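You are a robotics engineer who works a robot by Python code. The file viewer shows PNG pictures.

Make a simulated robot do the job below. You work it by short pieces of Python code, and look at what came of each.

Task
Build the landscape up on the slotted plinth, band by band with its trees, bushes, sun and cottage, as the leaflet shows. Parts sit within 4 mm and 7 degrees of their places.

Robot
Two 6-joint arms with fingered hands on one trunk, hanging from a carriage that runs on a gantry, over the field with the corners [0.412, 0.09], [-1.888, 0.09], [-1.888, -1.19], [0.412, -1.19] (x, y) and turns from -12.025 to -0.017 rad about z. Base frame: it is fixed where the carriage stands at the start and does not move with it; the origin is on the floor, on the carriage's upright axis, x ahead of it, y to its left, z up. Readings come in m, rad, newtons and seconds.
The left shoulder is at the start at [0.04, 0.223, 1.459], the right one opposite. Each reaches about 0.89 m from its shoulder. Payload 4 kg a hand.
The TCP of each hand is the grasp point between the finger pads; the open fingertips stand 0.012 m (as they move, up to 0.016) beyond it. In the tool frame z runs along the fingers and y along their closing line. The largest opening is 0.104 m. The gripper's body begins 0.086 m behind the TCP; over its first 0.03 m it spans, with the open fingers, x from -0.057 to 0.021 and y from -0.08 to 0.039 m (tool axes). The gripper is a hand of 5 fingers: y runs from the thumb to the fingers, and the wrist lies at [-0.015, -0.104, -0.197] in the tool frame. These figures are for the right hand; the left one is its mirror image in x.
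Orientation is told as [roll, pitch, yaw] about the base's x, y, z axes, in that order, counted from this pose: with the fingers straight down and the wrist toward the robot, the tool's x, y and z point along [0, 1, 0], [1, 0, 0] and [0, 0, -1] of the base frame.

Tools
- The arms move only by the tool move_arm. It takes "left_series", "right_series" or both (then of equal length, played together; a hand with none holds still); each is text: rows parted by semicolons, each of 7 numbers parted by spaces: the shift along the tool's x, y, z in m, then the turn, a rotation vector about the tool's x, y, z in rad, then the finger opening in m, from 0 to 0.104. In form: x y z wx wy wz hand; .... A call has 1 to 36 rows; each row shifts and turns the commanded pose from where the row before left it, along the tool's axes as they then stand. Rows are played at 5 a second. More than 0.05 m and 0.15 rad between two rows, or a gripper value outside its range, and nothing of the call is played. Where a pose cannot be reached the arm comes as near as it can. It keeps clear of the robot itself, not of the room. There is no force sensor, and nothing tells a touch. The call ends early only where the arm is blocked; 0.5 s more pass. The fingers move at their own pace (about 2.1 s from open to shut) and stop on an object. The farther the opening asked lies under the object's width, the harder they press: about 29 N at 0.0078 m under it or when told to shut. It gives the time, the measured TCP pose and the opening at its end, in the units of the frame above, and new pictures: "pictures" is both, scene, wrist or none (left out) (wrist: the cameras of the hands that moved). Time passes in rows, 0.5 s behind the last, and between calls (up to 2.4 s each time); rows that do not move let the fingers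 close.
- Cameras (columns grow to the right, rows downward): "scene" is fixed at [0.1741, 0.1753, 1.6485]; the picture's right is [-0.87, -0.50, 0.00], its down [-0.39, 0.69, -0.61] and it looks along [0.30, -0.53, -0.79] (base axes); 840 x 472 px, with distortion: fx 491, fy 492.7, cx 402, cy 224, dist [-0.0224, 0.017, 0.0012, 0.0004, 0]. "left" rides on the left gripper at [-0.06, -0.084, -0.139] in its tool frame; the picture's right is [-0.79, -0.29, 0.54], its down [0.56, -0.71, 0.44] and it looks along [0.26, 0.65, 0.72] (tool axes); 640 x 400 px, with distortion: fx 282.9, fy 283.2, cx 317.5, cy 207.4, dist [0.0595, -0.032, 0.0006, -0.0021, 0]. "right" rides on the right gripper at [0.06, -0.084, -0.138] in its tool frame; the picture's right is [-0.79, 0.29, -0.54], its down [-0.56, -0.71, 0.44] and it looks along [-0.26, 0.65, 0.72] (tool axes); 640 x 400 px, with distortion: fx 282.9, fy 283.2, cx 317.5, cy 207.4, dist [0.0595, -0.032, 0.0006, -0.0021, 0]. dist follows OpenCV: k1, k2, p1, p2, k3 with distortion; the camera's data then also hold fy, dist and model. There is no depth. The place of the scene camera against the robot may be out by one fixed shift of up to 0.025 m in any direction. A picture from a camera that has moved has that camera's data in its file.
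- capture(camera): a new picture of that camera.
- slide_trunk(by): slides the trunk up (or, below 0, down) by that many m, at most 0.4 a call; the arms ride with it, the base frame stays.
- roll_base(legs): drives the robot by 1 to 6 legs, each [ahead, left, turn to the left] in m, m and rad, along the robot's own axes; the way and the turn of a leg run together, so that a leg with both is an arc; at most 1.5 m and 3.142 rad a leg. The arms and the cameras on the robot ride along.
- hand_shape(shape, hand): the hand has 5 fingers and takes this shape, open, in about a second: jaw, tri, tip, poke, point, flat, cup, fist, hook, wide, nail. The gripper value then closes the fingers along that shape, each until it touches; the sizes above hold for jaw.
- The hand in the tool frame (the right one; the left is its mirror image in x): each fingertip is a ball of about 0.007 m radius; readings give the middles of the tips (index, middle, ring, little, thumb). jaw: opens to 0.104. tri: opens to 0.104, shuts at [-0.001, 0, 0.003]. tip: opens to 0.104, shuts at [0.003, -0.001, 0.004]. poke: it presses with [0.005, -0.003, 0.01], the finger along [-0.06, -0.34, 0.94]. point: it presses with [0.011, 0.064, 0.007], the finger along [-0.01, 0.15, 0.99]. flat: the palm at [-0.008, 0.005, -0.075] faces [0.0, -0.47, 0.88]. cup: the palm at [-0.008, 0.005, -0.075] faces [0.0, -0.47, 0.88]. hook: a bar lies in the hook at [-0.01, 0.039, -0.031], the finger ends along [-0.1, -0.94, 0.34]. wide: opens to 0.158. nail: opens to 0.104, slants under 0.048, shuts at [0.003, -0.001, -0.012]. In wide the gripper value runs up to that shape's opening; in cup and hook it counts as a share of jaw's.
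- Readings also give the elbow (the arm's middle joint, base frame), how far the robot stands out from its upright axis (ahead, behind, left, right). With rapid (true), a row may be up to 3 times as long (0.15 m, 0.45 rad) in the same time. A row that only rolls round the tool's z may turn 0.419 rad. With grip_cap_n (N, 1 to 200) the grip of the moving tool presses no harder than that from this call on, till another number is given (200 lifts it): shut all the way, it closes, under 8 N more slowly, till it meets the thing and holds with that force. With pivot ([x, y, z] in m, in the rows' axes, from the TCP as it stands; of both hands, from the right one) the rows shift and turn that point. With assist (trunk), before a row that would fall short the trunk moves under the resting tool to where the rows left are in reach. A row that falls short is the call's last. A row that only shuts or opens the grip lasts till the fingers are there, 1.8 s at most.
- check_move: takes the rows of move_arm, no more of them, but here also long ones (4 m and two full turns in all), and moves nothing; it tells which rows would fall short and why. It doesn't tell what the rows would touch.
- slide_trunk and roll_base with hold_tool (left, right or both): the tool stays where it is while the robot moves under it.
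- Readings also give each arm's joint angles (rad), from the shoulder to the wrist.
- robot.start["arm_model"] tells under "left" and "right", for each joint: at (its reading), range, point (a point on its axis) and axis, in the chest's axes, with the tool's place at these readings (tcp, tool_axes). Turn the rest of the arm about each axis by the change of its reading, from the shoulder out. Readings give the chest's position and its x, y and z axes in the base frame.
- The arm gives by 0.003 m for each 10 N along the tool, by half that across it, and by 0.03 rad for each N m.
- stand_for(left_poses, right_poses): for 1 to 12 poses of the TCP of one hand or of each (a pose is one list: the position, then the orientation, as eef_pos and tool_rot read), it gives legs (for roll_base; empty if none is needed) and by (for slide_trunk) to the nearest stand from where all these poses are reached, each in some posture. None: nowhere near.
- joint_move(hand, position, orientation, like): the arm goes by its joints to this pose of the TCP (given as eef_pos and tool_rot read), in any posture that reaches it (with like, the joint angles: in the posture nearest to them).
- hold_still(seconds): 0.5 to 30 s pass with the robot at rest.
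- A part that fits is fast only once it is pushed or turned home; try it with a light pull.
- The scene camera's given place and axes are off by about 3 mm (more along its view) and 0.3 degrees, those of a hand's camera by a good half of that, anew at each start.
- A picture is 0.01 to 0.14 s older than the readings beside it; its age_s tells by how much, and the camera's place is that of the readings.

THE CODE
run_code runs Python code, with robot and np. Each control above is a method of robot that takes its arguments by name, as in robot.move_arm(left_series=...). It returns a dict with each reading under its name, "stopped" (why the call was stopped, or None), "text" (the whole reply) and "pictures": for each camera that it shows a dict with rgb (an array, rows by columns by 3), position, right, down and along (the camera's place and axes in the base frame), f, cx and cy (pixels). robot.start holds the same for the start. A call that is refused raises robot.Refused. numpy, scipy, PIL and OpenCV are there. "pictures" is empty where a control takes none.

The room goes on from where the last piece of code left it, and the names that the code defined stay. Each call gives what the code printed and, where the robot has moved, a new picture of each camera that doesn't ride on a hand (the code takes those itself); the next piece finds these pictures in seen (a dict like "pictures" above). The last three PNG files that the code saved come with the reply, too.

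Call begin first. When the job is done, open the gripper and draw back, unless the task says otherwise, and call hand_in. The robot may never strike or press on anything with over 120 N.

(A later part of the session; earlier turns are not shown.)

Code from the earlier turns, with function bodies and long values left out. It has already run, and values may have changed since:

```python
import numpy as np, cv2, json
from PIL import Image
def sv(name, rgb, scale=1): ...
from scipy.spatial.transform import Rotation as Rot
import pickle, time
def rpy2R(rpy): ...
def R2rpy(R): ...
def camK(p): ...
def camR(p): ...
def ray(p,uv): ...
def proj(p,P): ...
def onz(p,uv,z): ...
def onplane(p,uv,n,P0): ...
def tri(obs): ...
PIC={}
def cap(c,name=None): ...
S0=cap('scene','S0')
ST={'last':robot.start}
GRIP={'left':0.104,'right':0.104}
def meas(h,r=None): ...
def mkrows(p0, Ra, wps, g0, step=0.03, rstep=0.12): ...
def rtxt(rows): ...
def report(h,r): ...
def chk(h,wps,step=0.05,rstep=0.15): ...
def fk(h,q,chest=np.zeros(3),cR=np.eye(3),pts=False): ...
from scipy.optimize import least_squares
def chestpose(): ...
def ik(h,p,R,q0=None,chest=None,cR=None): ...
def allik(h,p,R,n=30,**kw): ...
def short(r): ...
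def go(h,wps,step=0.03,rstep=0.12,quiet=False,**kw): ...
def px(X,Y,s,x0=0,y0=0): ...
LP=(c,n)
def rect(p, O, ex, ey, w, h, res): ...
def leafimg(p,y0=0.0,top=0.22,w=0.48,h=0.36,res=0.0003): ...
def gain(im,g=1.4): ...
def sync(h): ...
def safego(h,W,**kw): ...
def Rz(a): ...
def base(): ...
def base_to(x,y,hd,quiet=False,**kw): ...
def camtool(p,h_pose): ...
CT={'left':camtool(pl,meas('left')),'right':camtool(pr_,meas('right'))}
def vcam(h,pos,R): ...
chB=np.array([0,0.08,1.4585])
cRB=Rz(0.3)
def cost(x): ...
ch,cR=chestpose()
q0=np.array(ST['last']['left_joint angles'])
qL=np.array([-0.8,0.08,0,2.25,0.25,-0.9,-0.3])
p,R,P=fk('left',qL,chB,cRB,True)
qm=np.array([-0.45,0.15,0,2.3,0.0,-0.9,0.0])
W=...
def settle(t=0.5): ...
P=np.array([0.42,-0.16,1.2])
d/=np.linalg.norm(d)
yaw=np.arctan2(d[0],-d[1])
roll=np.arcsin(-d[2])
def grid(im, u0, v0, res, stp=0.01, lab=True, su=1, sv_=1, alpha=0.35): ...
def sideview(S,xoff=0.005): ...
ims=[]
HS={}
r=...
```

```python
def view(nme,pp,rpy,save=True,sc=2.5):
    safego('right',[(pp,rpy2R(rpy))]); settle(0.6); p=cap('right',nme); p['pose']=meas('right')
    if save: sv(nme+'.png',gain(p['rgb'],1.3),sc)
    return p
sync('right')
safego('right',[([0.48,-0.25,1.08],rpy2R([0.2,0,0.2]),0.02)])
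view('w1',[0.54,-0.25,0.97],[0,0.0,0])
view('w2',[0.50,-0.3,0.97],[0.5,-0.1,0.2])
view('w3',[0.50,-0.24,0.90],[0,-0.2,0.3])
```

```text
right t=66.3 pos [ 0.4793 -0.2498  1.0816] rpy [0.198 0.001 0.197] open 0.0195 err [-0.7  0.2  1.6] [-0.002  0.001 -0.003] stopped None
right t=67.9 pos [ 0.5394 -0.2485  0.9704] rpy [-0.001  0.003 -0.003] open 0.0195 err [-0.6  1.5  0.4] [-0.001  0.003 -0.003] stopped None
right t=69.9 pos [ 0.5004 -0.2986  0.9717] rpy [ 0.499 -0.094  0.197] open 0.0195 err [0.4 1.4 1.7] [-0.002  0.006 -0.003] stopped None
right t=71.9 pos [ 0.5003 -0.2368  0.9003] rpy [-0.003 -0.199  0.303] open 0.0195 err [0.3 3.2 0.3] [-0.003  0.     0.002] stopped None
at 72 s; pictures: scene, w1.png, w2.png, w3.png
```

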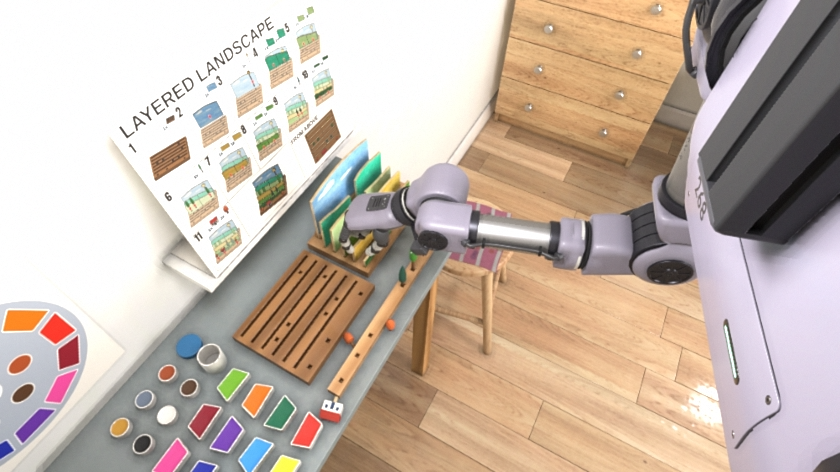

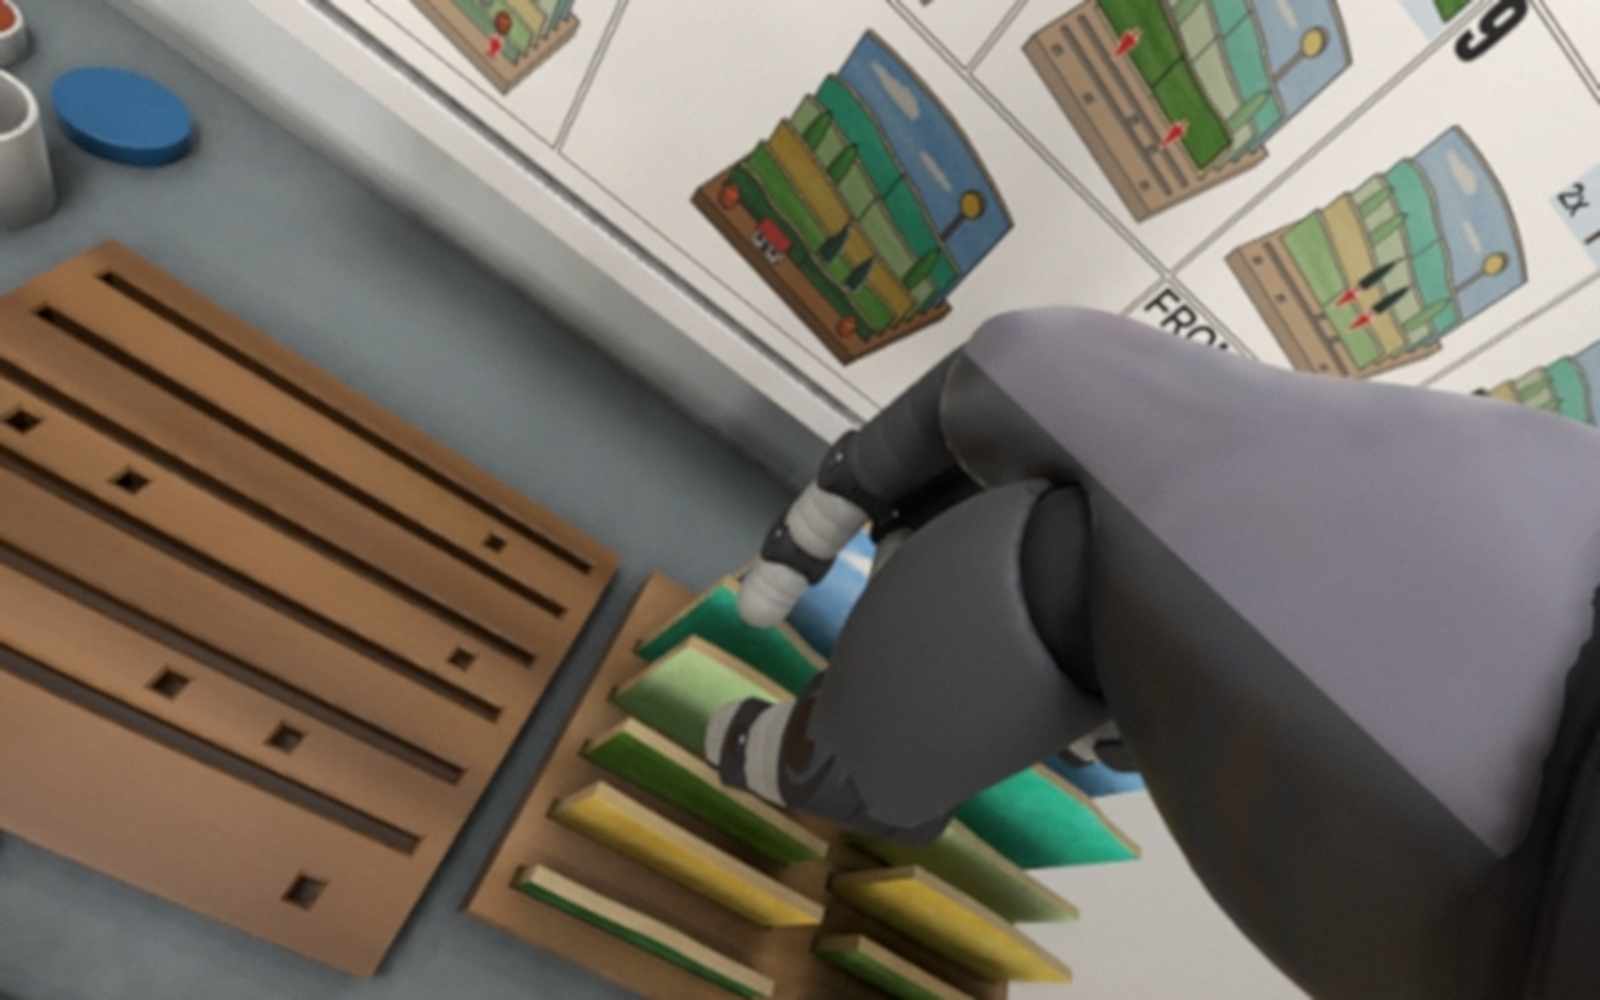

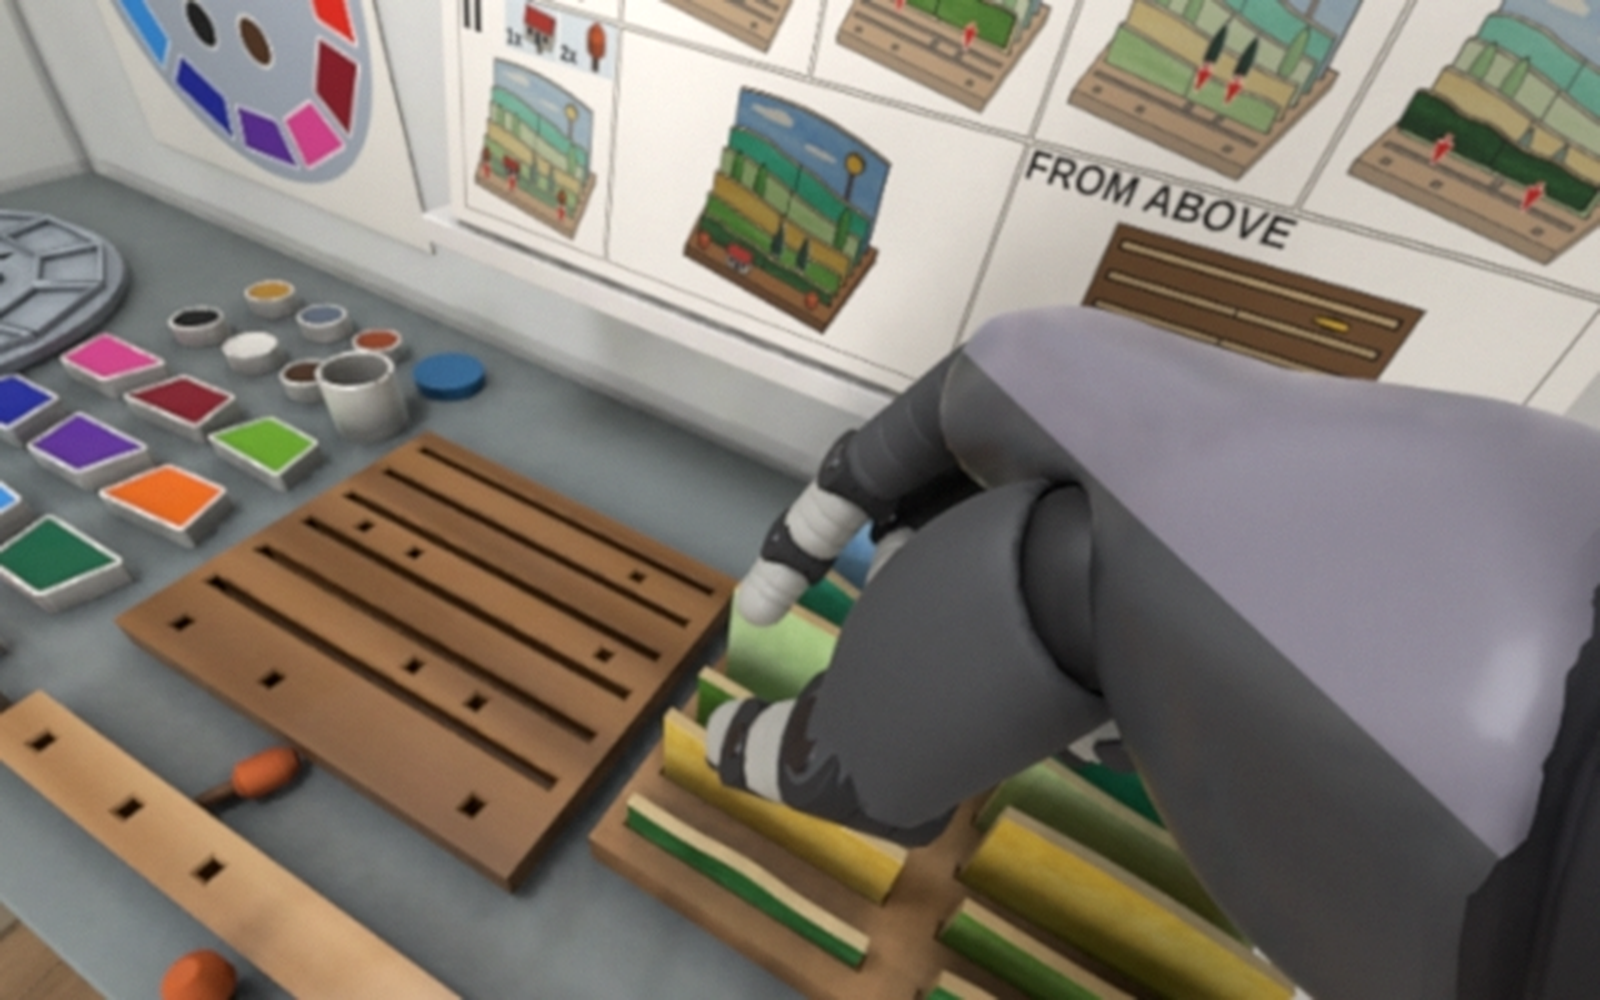

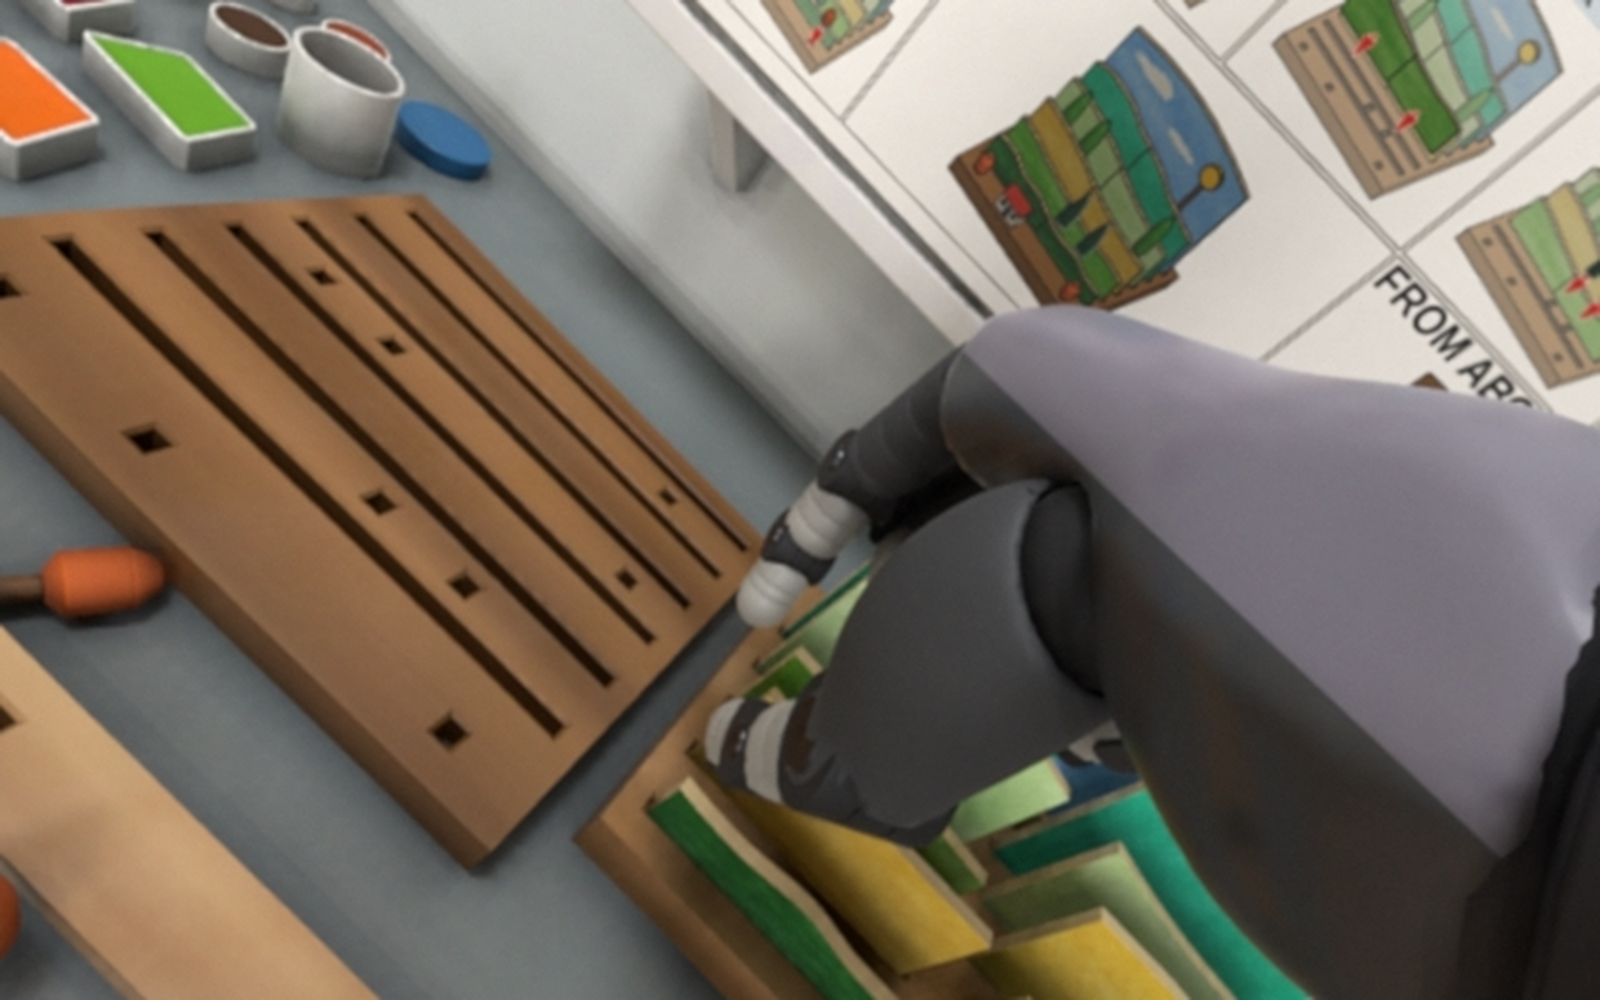

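```python
safego('right',[([0.48,-0.24,0.98],rpy2R([0,-0.1,0.2]))])
for n_ in ['w1','w2','w3']:
    t,M=camtool(PIC[n_],PIC[n_]['pose']); print(n_,t,Rot.from_matrix(M@CT['right'][1].T).as_rotvec())
def topview(p,z,x1,y1,w,h,res=0.0002,g=1.3,stp=0.01,alpha=0.25):
    # image right = -y, image down = -x ; top-left corner (x1,y1)
    im=gain(rect(p,[x1,y1,z],[0,-1,0],[-1,0,0],w,h,res),g)
    return grid(im,y1,x1,res,stp=stp,su=-1,sv_=-1,alpha=alpha) if stp else im
for nme,uv in [('sun',[('w1',(495,542)),('w2',(637,576)),('w3',(668,496)),('v4',(304,360)),('v2',(255,260))]),('b2',[('w1',(304,890)),('w2',(471,805)),('w3',(448,731)),('v4',(86,626)),('v2',(36,431))]),('t1',[('w1',(21,420)),('w2',(365,525)),('w3',(321,276))])]:
    print(nme,tri([(PIC[a],px(*b,2.5)) for a,b in uv]))
for n_ in ['w1','w2','w3']: sv('t_'+n_+'.png',topview(PIC[n_],0.815,0.65,0.02,0.28,0.21))
```

```text
right t=73.5 pos [ 0.4794 -0.239   0.9816] rpy [-0.003 -0.099  0.2  ] open 0.0195 err [-0.6  1.   1.6] [-0.003  0.    -0.   ] stopped None
w1 [ 0.0602 -0.0832 -0.1379] [-0.001  -0.0017 -0.0006]
w2 [ 0.0597 -0.0851 -0.139 ] [ 0.0007  0.0014 -0.0035]
w3 [ 0.0598 -0.084  -0.1397] [ 0.0016 -0.0007  0.0006]
sun (array([ 0.6057, -0.1725,  0.8216]), [array([-1. ,  0.5]), array([-0.2,  0. ]), array([-0.2, -0.7]), array([0.6, 0.5]), array([ 1.1, -0.1])])
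b2 (array([ 0.4759, -0.1907,  0.8211]), [array([-2. ,  0.9]), array([-0.4, -0. ]), array([ 0.4, -1.4]), array([0.6, 0.7]), array([1.8, 0.2])])
t1 (array([ 0.5583, -0.0361,  0.8201]), [array([-1.1, -0.2]), array([0.3, 0.4]), array([ 0.6, -0.3])])
at 73 s; pictures: scene, t_w1.png, t_w2.png, t_w3.png
```

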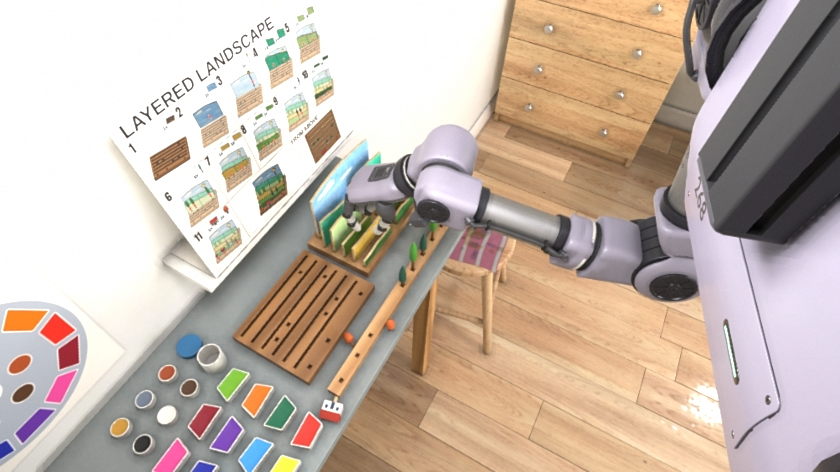

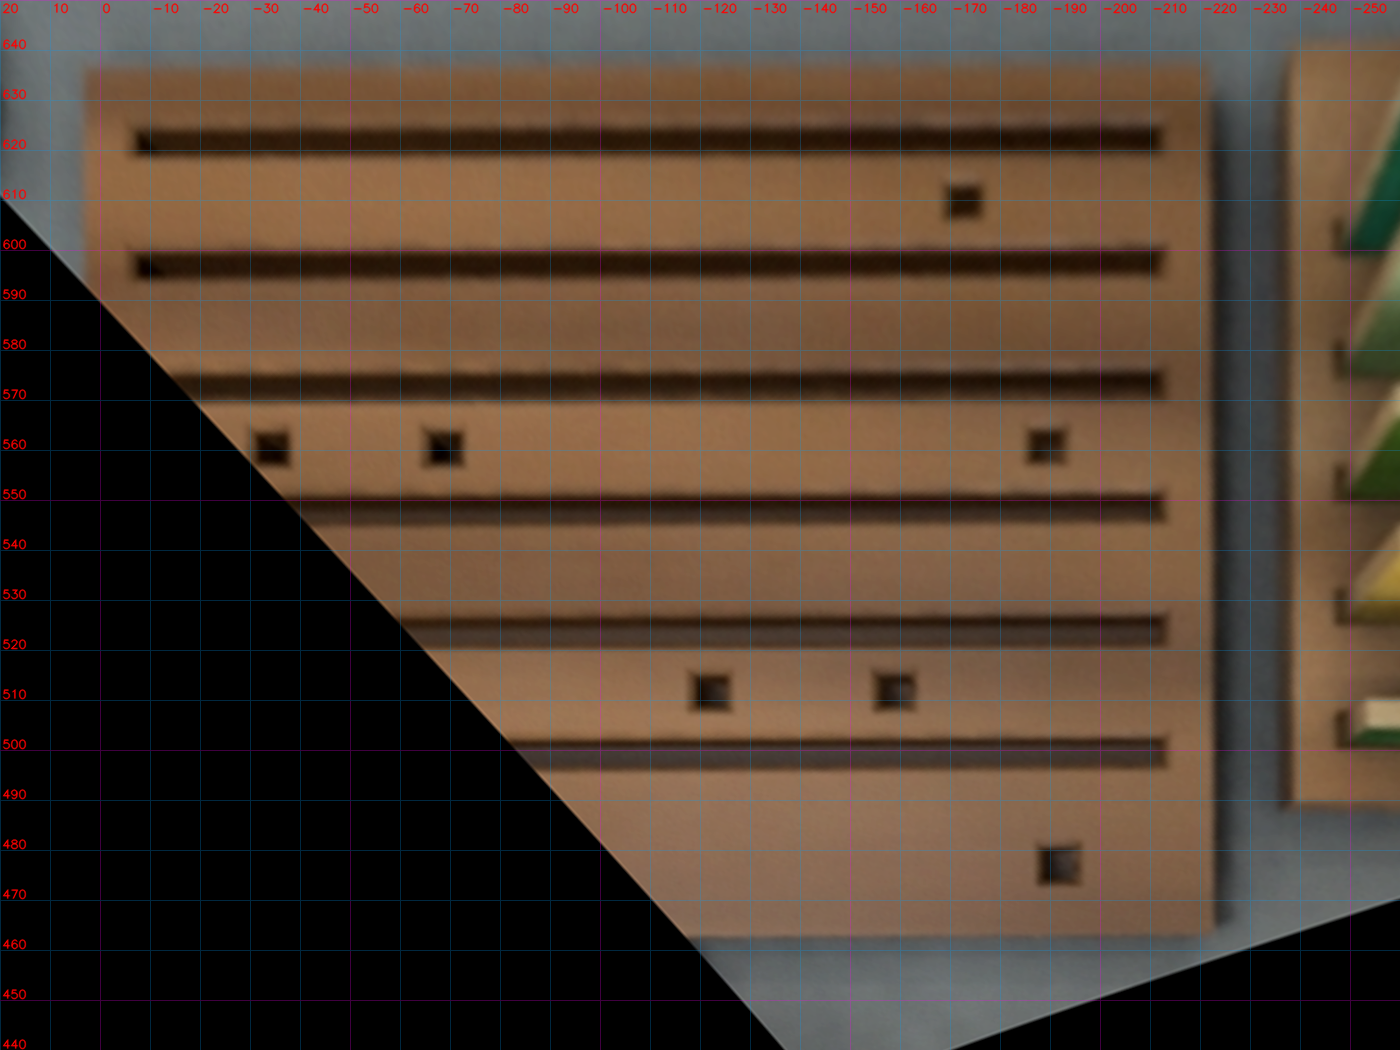

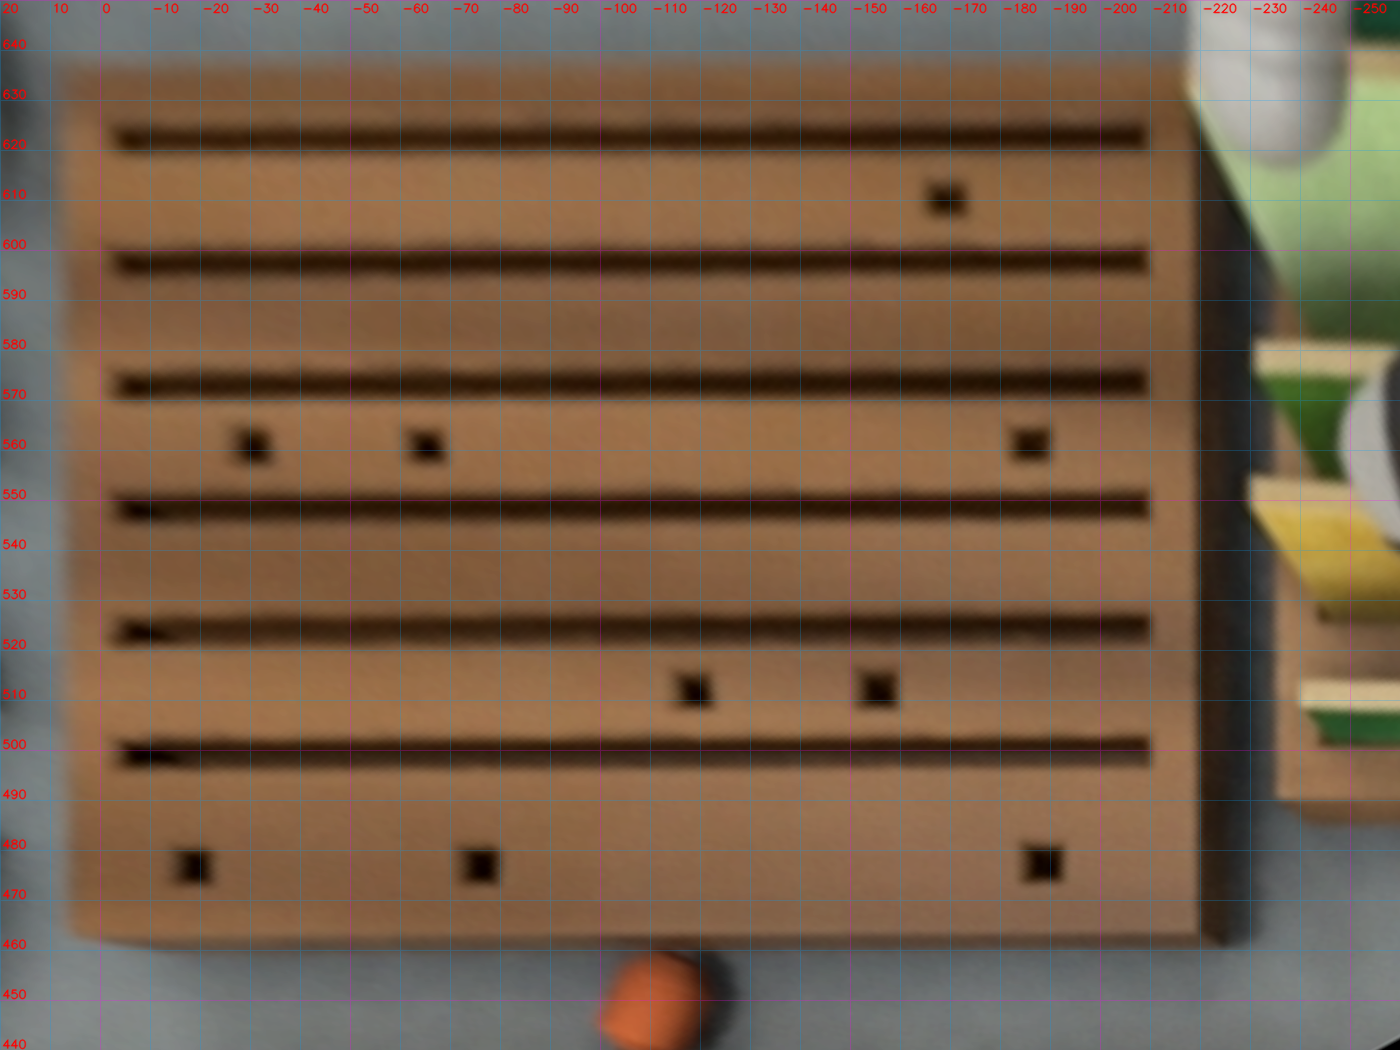

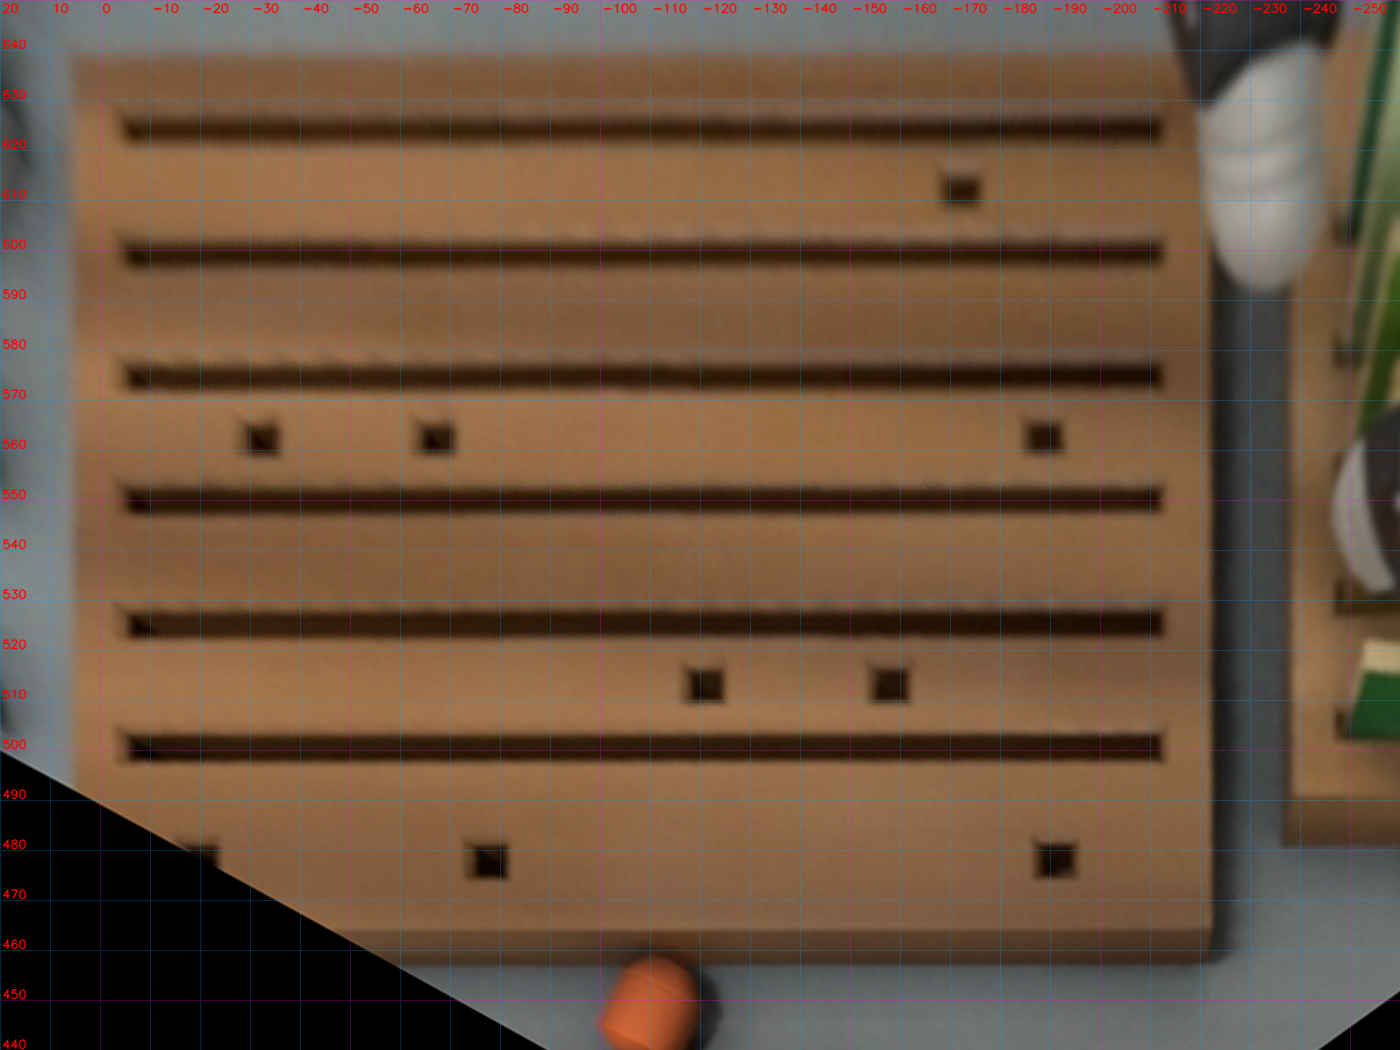

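```python
c,n=LP; ex=np.cross([0,0,1],n); ex/=np.linalg.norm(ex); ex*=np.sign(-ex[1]); ey=np.cross(ex,n); ey*=np.sign(-ey[2])
OL=c+ex*(0.0-c[1])/ex[1]-ey*0.22; RES=0.0005
names=['leaf1','leaf2','leaf3','leaf4','v1','v2','v3','v4','w1','w2','w3','R0']
HM=np.zeros((400,640),'u1'); cv2.fillPoly(HM,[np.array([[285,225],[325,165],[380,115],[640,115],[640,400],[440,400],[420,340],[330,350],[240,400],[230,380],[275,290]])],255)
def leafgray(p,mask=True):
    q=dict(p); im=rect(q,OL,ex,ey,0.48,0.35,RES); g=cv2.cvtColor(im,cv2.COLOR_RGB2GRAY).astype('f4')
    q['rgb']=(255-HM) if mask else np.full(p['rgb'].shape[:2],255,'u1'); m=rect(q,OL,ex,ey,0.48,0.35,RES)>250
    g=cv2.GaussianBlur(g,(0,0),1.0); g=g/(cv2.GaussianBlur(g,(0,0),15)+5)
    return g,cv2.erode(m.astype('u1'),np.ones((41,41)))>0
LG={k:leafgray(PIC[k]) for k in names}; LG['S1']=leafgray(PIC['S1'],False)
def subpix(Rm):
    _,mx,_,(i,j)=cv2.minMaxLoc(Rm)
    if not(0<i<Rm.shape[1]-1 and 0<j<Rm.shape[0]-1): return None
    dx=0.5*(Rm[j,i-1]-Rm[j,i+1])/(Rm[j,i-1]-2*Rm[j,i]+Rm[j,i+1]); dy=0.5*(Rm[j-1,i]-Rm[j+1,i])/(Rm[j-1,i]-2*Rm[j,i]+Rm[j+1,i])
    return i+dx,j+dy,mx
tracks=[];used=np.zeros(LG['leaf1'][0].shape,'u1')
for ref in ['leaf4','leaf3','leaf2','leaf1']:
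    g,m=LG[ref]; mm=(m&(used==0)).astype('u1'); mm[:40]=0;mm[-55:]=0;mm[:,:40]=0;mm[:,-40:]=0
    F=cv2.goodFeaturesToTrack(g,60,0.08,30,mask=mm,blockSize=15)
    for (i,j) in F[:,0].astype(int):
        T=g[j-18:j+19,i-18:i+19]; ob={}
        for k,(g2,m2) in LG.items():
            if not m2[j,i]: continue
            s=subpix(cv2.matchTemplate(g2[j-30:j+31,i-30:i+31],T,cv2.TM_CCOEFF_NORMED))
            if s and s[2]>(0.9 if k!='S1' else 0.85):
                X=OL+ex*(i+s[0]-12)*RES+ey*(j+s[1]-12)*RES; ob[k]=proj(PIC[k],X)[0]
        if len(ob)>=4: tracks.append(ob); cv2.circle(used,(int(i),int(j)),25,1,-1)
print(len(tracks),{k:sum(k in t for t in tracks) for k in LG})
H0={'sun':(0.6057,-0.1725),'t1':(0.558,-0.036),'t2':(0.558,-0.070),'t3':(0.558,-0.188),'d1':(0.5098,-0.122),'d2':(0.5098,-0.158),'b1':(0.4757,-0.022),'cot':(0.4757,-0.079),'b2':(0.4757,-0.1907)}
def holeuv(p,X,half=0.008,res=0.0002):
    im=rect(p,[X[0]+half,X[1]+half,X[2]],[0,-1,0],[-1,0,0],2*half+res/2,2*half+res/2,res); g=im[...,0].astype(float)
    uv=proj(p,X)[0]; H,W_=p['rgb'].shape[:2]
    if not(8<uv[0]<W_-8 and 8<uv[1]<H-8): return None
    b=np.percentile(g,70); d=np.percentile(g,3); 
    if b-d<25: return None
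    nl,lab,stt,cen=cv2.connectedComponentsWithStats((g<d+0.62*(b-d)).astype('u1'))
    k=1+np.argmin([np.linalg.norm(cen[i]-half/res) for i in range(1,nl)]); a=stt[k,4]*res*res*1e6
    if not 25<a<95: return None
    return proj(p,[X[0]+half-cen[k][1]*res,X[1]+half-cen[k][0]*res,X[2]])[0]
htr={}
for hn,xy in H0.items():
    ob={}
    for k in ['v2','v3','v4','w1','w2','w3','R0','S0']:
        uv=holeuv(PIC[k],np.array([*xy,0.821]))
        if uv is not None: ob['S1' if k=='S0' else k]=uv
    htr[hn]=ob; print(hn,list(ob))
```

```text
84 {'leaf1': 71, 'leaf2': 29, 'leaf3': 60, 'leaf4': 47, 'v1': 36, 'v2': 19, 'v3': 7, 'v4': 20, 'w1': 13, 'w2': 28, 'w3': 11, 'R0': 6, 'S1': 77}
sun ['v2', 'v3', 'v4', 'w1', 'w2', 'w3', 'R0', 'S1']
t1 ['w2', 'w3', 'S1']
t2 ['w1', 'w2', 'w3', 'S1']
t3 ['v2', 'v4', 'w1', 'w2', 'w3', 'R0', 'S1']
d1 ['w1', 'w2', 'w3', 'R0', 'S1']
d2 ['v2', 'v4', 'w1', 'w2', 'w3', 'R0', 'S1']
b1 ['w2', 'S1']
cot ['w2', 'w3', 'S1']
b2 ['v2', 'v4', 'w1', 'w2', 'w3', 'R0', 'S1']
at 73 s; pictures: none, as the robot has not moved
```

```python
from scipy.sparse import lil_matrix
def corr(p,dt,dr):
    # correction in the camera's own axes
    q=dict(p); Rc=camR(p); q['position']=p['position']+Rc@dt; A=Rc@Rot.from_rotvec(dr).as_matrix(); q['right'],q['down'],q['along']=A.T; return q
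allt=tracks+[htr[k] for k in htr]
def runBA(sp=0.0007,sr=0.0015,verbose=True):
    cams=names+['S1']; X0=np.array([tri([(PIC[k],uv) for k,uv in t.items()])[0] for t in allt])
    nc=len(cams); obs={k:([i for i,t in enumerate(allt) if k in t],np.array([t[k] for t in allt if k in t])) for k in cams}
    def unpack(x): return x[:6],x[6:6+6*nc].reshape(nc,6),x[6+6*nc:].reshape(-1,3)
    def f(x):
        he,cc,X=unpack(x); res=[he[:3]/0.002,he[3:]/0.003]
        for a,k in enumerate(cams):
            d=cc[a]+(he if k!='S1' else 0); q=corr(PIC[k],d[:3],d[3:]); I,U=obs[k]
            res+=[((proj(q,X[I])-U)/0.25).ravel(), cc[a,:3]/(sp if k!='S1' else 0.006), cc[a,3:]/(sr if k!='S1' else 0.006)]
        return np.concatenate(res)
    x0=np.r_[np.zeros(6+6*nc),X0.ravel()]; m=len(f(x0)); Sp=lil_matrix((m,len(x0)),dtype=int); Sp[:6,:6]=1; r0=6
    for a,k in enumerate(cams):
        I,U=obs[k]; Sp[r0:r0+2*len(I)+6,6+6*a:12+6*a]=1; Sp[r0:r0+2*len(I),:6]=1
        for j,i in enumerate(I): Sp[r0+2*j:r0+2*j+2,6+6*nc+3*i:9+6*nc+3*i]=1
        r0+=2*len(I)+6
    from scipy.optimize._numdiff import approx_derivative
    s=least_squares(f,x0,jac=lambda x:approx_derivative(f,x,sparsity=Sp,abs_step=1e-6).toarray(),loss='soft_l1',f_scale=2.0,x_scale=1e-3,max_nfev=25)
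    he,cc,X=unpack(s.x); C=np.linalg.inv(s.jac.T@s.jac)
    if verbose:
        print('cost',s.cost,'m',m,'he',he*1000,'sd',np.sqrt(np.diag(C)[:6])*1000)
        for a,k in enumerate(cams):
            d=cc[a]+(he if k!='S1' else 0); q=corr(PIC[k],d[:3],d[3:]); I,U=obs[k]; print(k,np.round(cc[a]*1000,1),'rms',np.sqrt(((proj(q,X[I])-U)**2).mean()).round(2))
        for k,x in zip(htr,X[len(tracks):]): print(k,x)
    return he,dict(zip(cams,cc)),X
t0=time.time(); HE,CC,XB=runBA(); print(time.time()-t0)
```

```text
cost 65.49099577177945 m 1024 he [ 0.7793  0.652   1.8875 -0.8825  1.0111  2.2684] sd [0.9162 0.8889 0.6917 1.544  1.4763 1.3503]
leaf1 [-0.7  0.4 -0.6  0.2 -0.4 -1.2] rms 0.04
leaf2 [ 0.3 -0.5  0.3  0.5  0.2  0.7] rms 0.05
leaf3 [ 0.8 -1.   1.1  0.   0.4  0.6] rms 0.06
leaf4 [-0.   1.4 -1.2  0.1  0.6  0.6] rms 0.07
v1 [ 0.3  0.4 -0.  -0.2 -0.3 -0.2] rms 0.07
v2 [ 0.   0.   0.7 -0.3  0.6  0.4] rms 0.05
v3 [ 0.2 -0.3 -0.3  0.4 -0.3 -0.3] rms 0.04
v4 [ 0.4  0.4 -0.4  0.   0.7 -0.6] rms 0.06
w1 [-0.5  0.3 -0.3 -0.6 -1.   1. ] rms 0.09
w2 [-0.3 -0.3  0.  -1.1  0.8  0.4] rms 0.08
w3 [-0.1 -0.5  0.4  0.3 -0.6 -0.1] rms 0.05
R0 [-0.4 -0.2  0.5  0.5 -0.3 -0.8] rms 0.07
S1 [-5.4 -1.1  0.2 -1.2  5.9  3.5] rms 0.15
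sun [ 0.6064 -0.1743  0.8205]
t1 [ 0.5586 -0.0387  0.8207]
t2 [ 0.5584 -0.0727  0.8208]
t3 [ 0.5587 -0.1903  0.8206]
d1 [ 0.5109 -0.1245  0.8207]
d2 [ 0.511  -0.1603  0.8207]
b1 [ 0.4769 -0.0265  0.8205]
cot [ 0.4769 -0.0825  0.8205]
b2 [ 0.4768 -0.1923  0.8207]
5.987447738647461
at 73 s; pictures: none, as the robot has not moved
```

```python
C={k:corr(PIC[k],(CC[k]+(HE if k!='S1' else 0))[:3],(CC[k]+(HE if k!='S1' else 0))[3:]) for k in CC}
HOLE=dict(zip(htr,XB[len(tracks):])); LM=XB[:len(tracks)]
def scam(name=None):
    p=cap('scene'); q=corr(p,CC['S1'][:3],CC['S1'][3:])
    if name: C[name]=q
    return q
Ms=[camtool(PIC[n_],PIC[n_]['pose'])[1] for n_ in ['w1','w2','w3']]+[CT['right'][1]]
Mn=Rot.from_matrix(Ms).mean().as_matrix(); tn=np.array([0.0597,-0.0843,-0.1384])
TC=(tn+Mn@HE[:3], Mn@Rot.from_rotvec(HE[3:]).as_matrix()); print(TC)
def toolcam(p):
    q=dict(p); q['position']=TC[0]; q['right'],q['down'],q['along']=TC[1].T; return q
def tool_of(c):
    R=camR(c)@TC[1].T; return c['position']-R@TC[0],R
def crop(p,u0,v0,w,h,s,g=1.3):
    im=Image.fromarray(gain(p['rgb'],g)); M=np.array([[s,0,-u0*s+(s-1)/2],[0,s,-v0*s+(s-1)/2]],float)
    return cv2.warpAffine(np.array(im),M,(int(w*s),int(h*s)),flags=cv2.INTER_CUBIC)
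def toc(uv,u0,v0,s): return (np.array(uv)-[u0,v0]+0.5)*s-0.5
def dpoly(im,p,P,u0,v0,s,col=(255,0,0),closed=False):
    q=toc(proj(p,P),u0,v0,s); cv2.polylines(im,[np.round(q*16).astype('i4')],closed,col,1,cv2.LINE_AA,4)
def dball(im,p,X,r,u0,v0,s,col=(255,0,0)):
    X=np.array(X,float); d=X-p['position']; d/=np.linalg.norm(d); a=np.cross(d,[0.3,0.5,0.8]);a/=np.linalg.norm(a); b=np.cross(d,a)
    dpoly(im,p,[X+r*(a*np.cos(t)+b*np.sin(t)) for t in np.linspace(0,6.283,40)],u0,v0,s,col)
row=[]
for key in [('tip',0.02),('tip',0.004),('tri',0.02)]:
    _,p,r=HS[key]; tc=toolcam(p); im=crop(p,270,200,80,125,7,1.0)
    for i in (0,1,4): dball(im,tc,r['right_fingertips'][i],0.007,270,200,7)
    row.append(im)
sv('tips.png',np.hstack(row))
sv('t_v3.png',topview(C['v3'],0.822,0.66,-0.22,0.28,0.28))
sv('t_v4.png',topview(C['v4'],0.822,0.66,-0.16,0.32,0.28))
```

```text
(array([ 0.0582, -0.0833, -0.1372]), array([[-0.7889, -0.5573, -0.2588],
       [ 0.2874, -0.707 ,  0.6461],
       [-0.5431,  0.4354,  0.718 ]]))
at 73 s; pictures: tips.png, t_v3.png, t_v4.png
```

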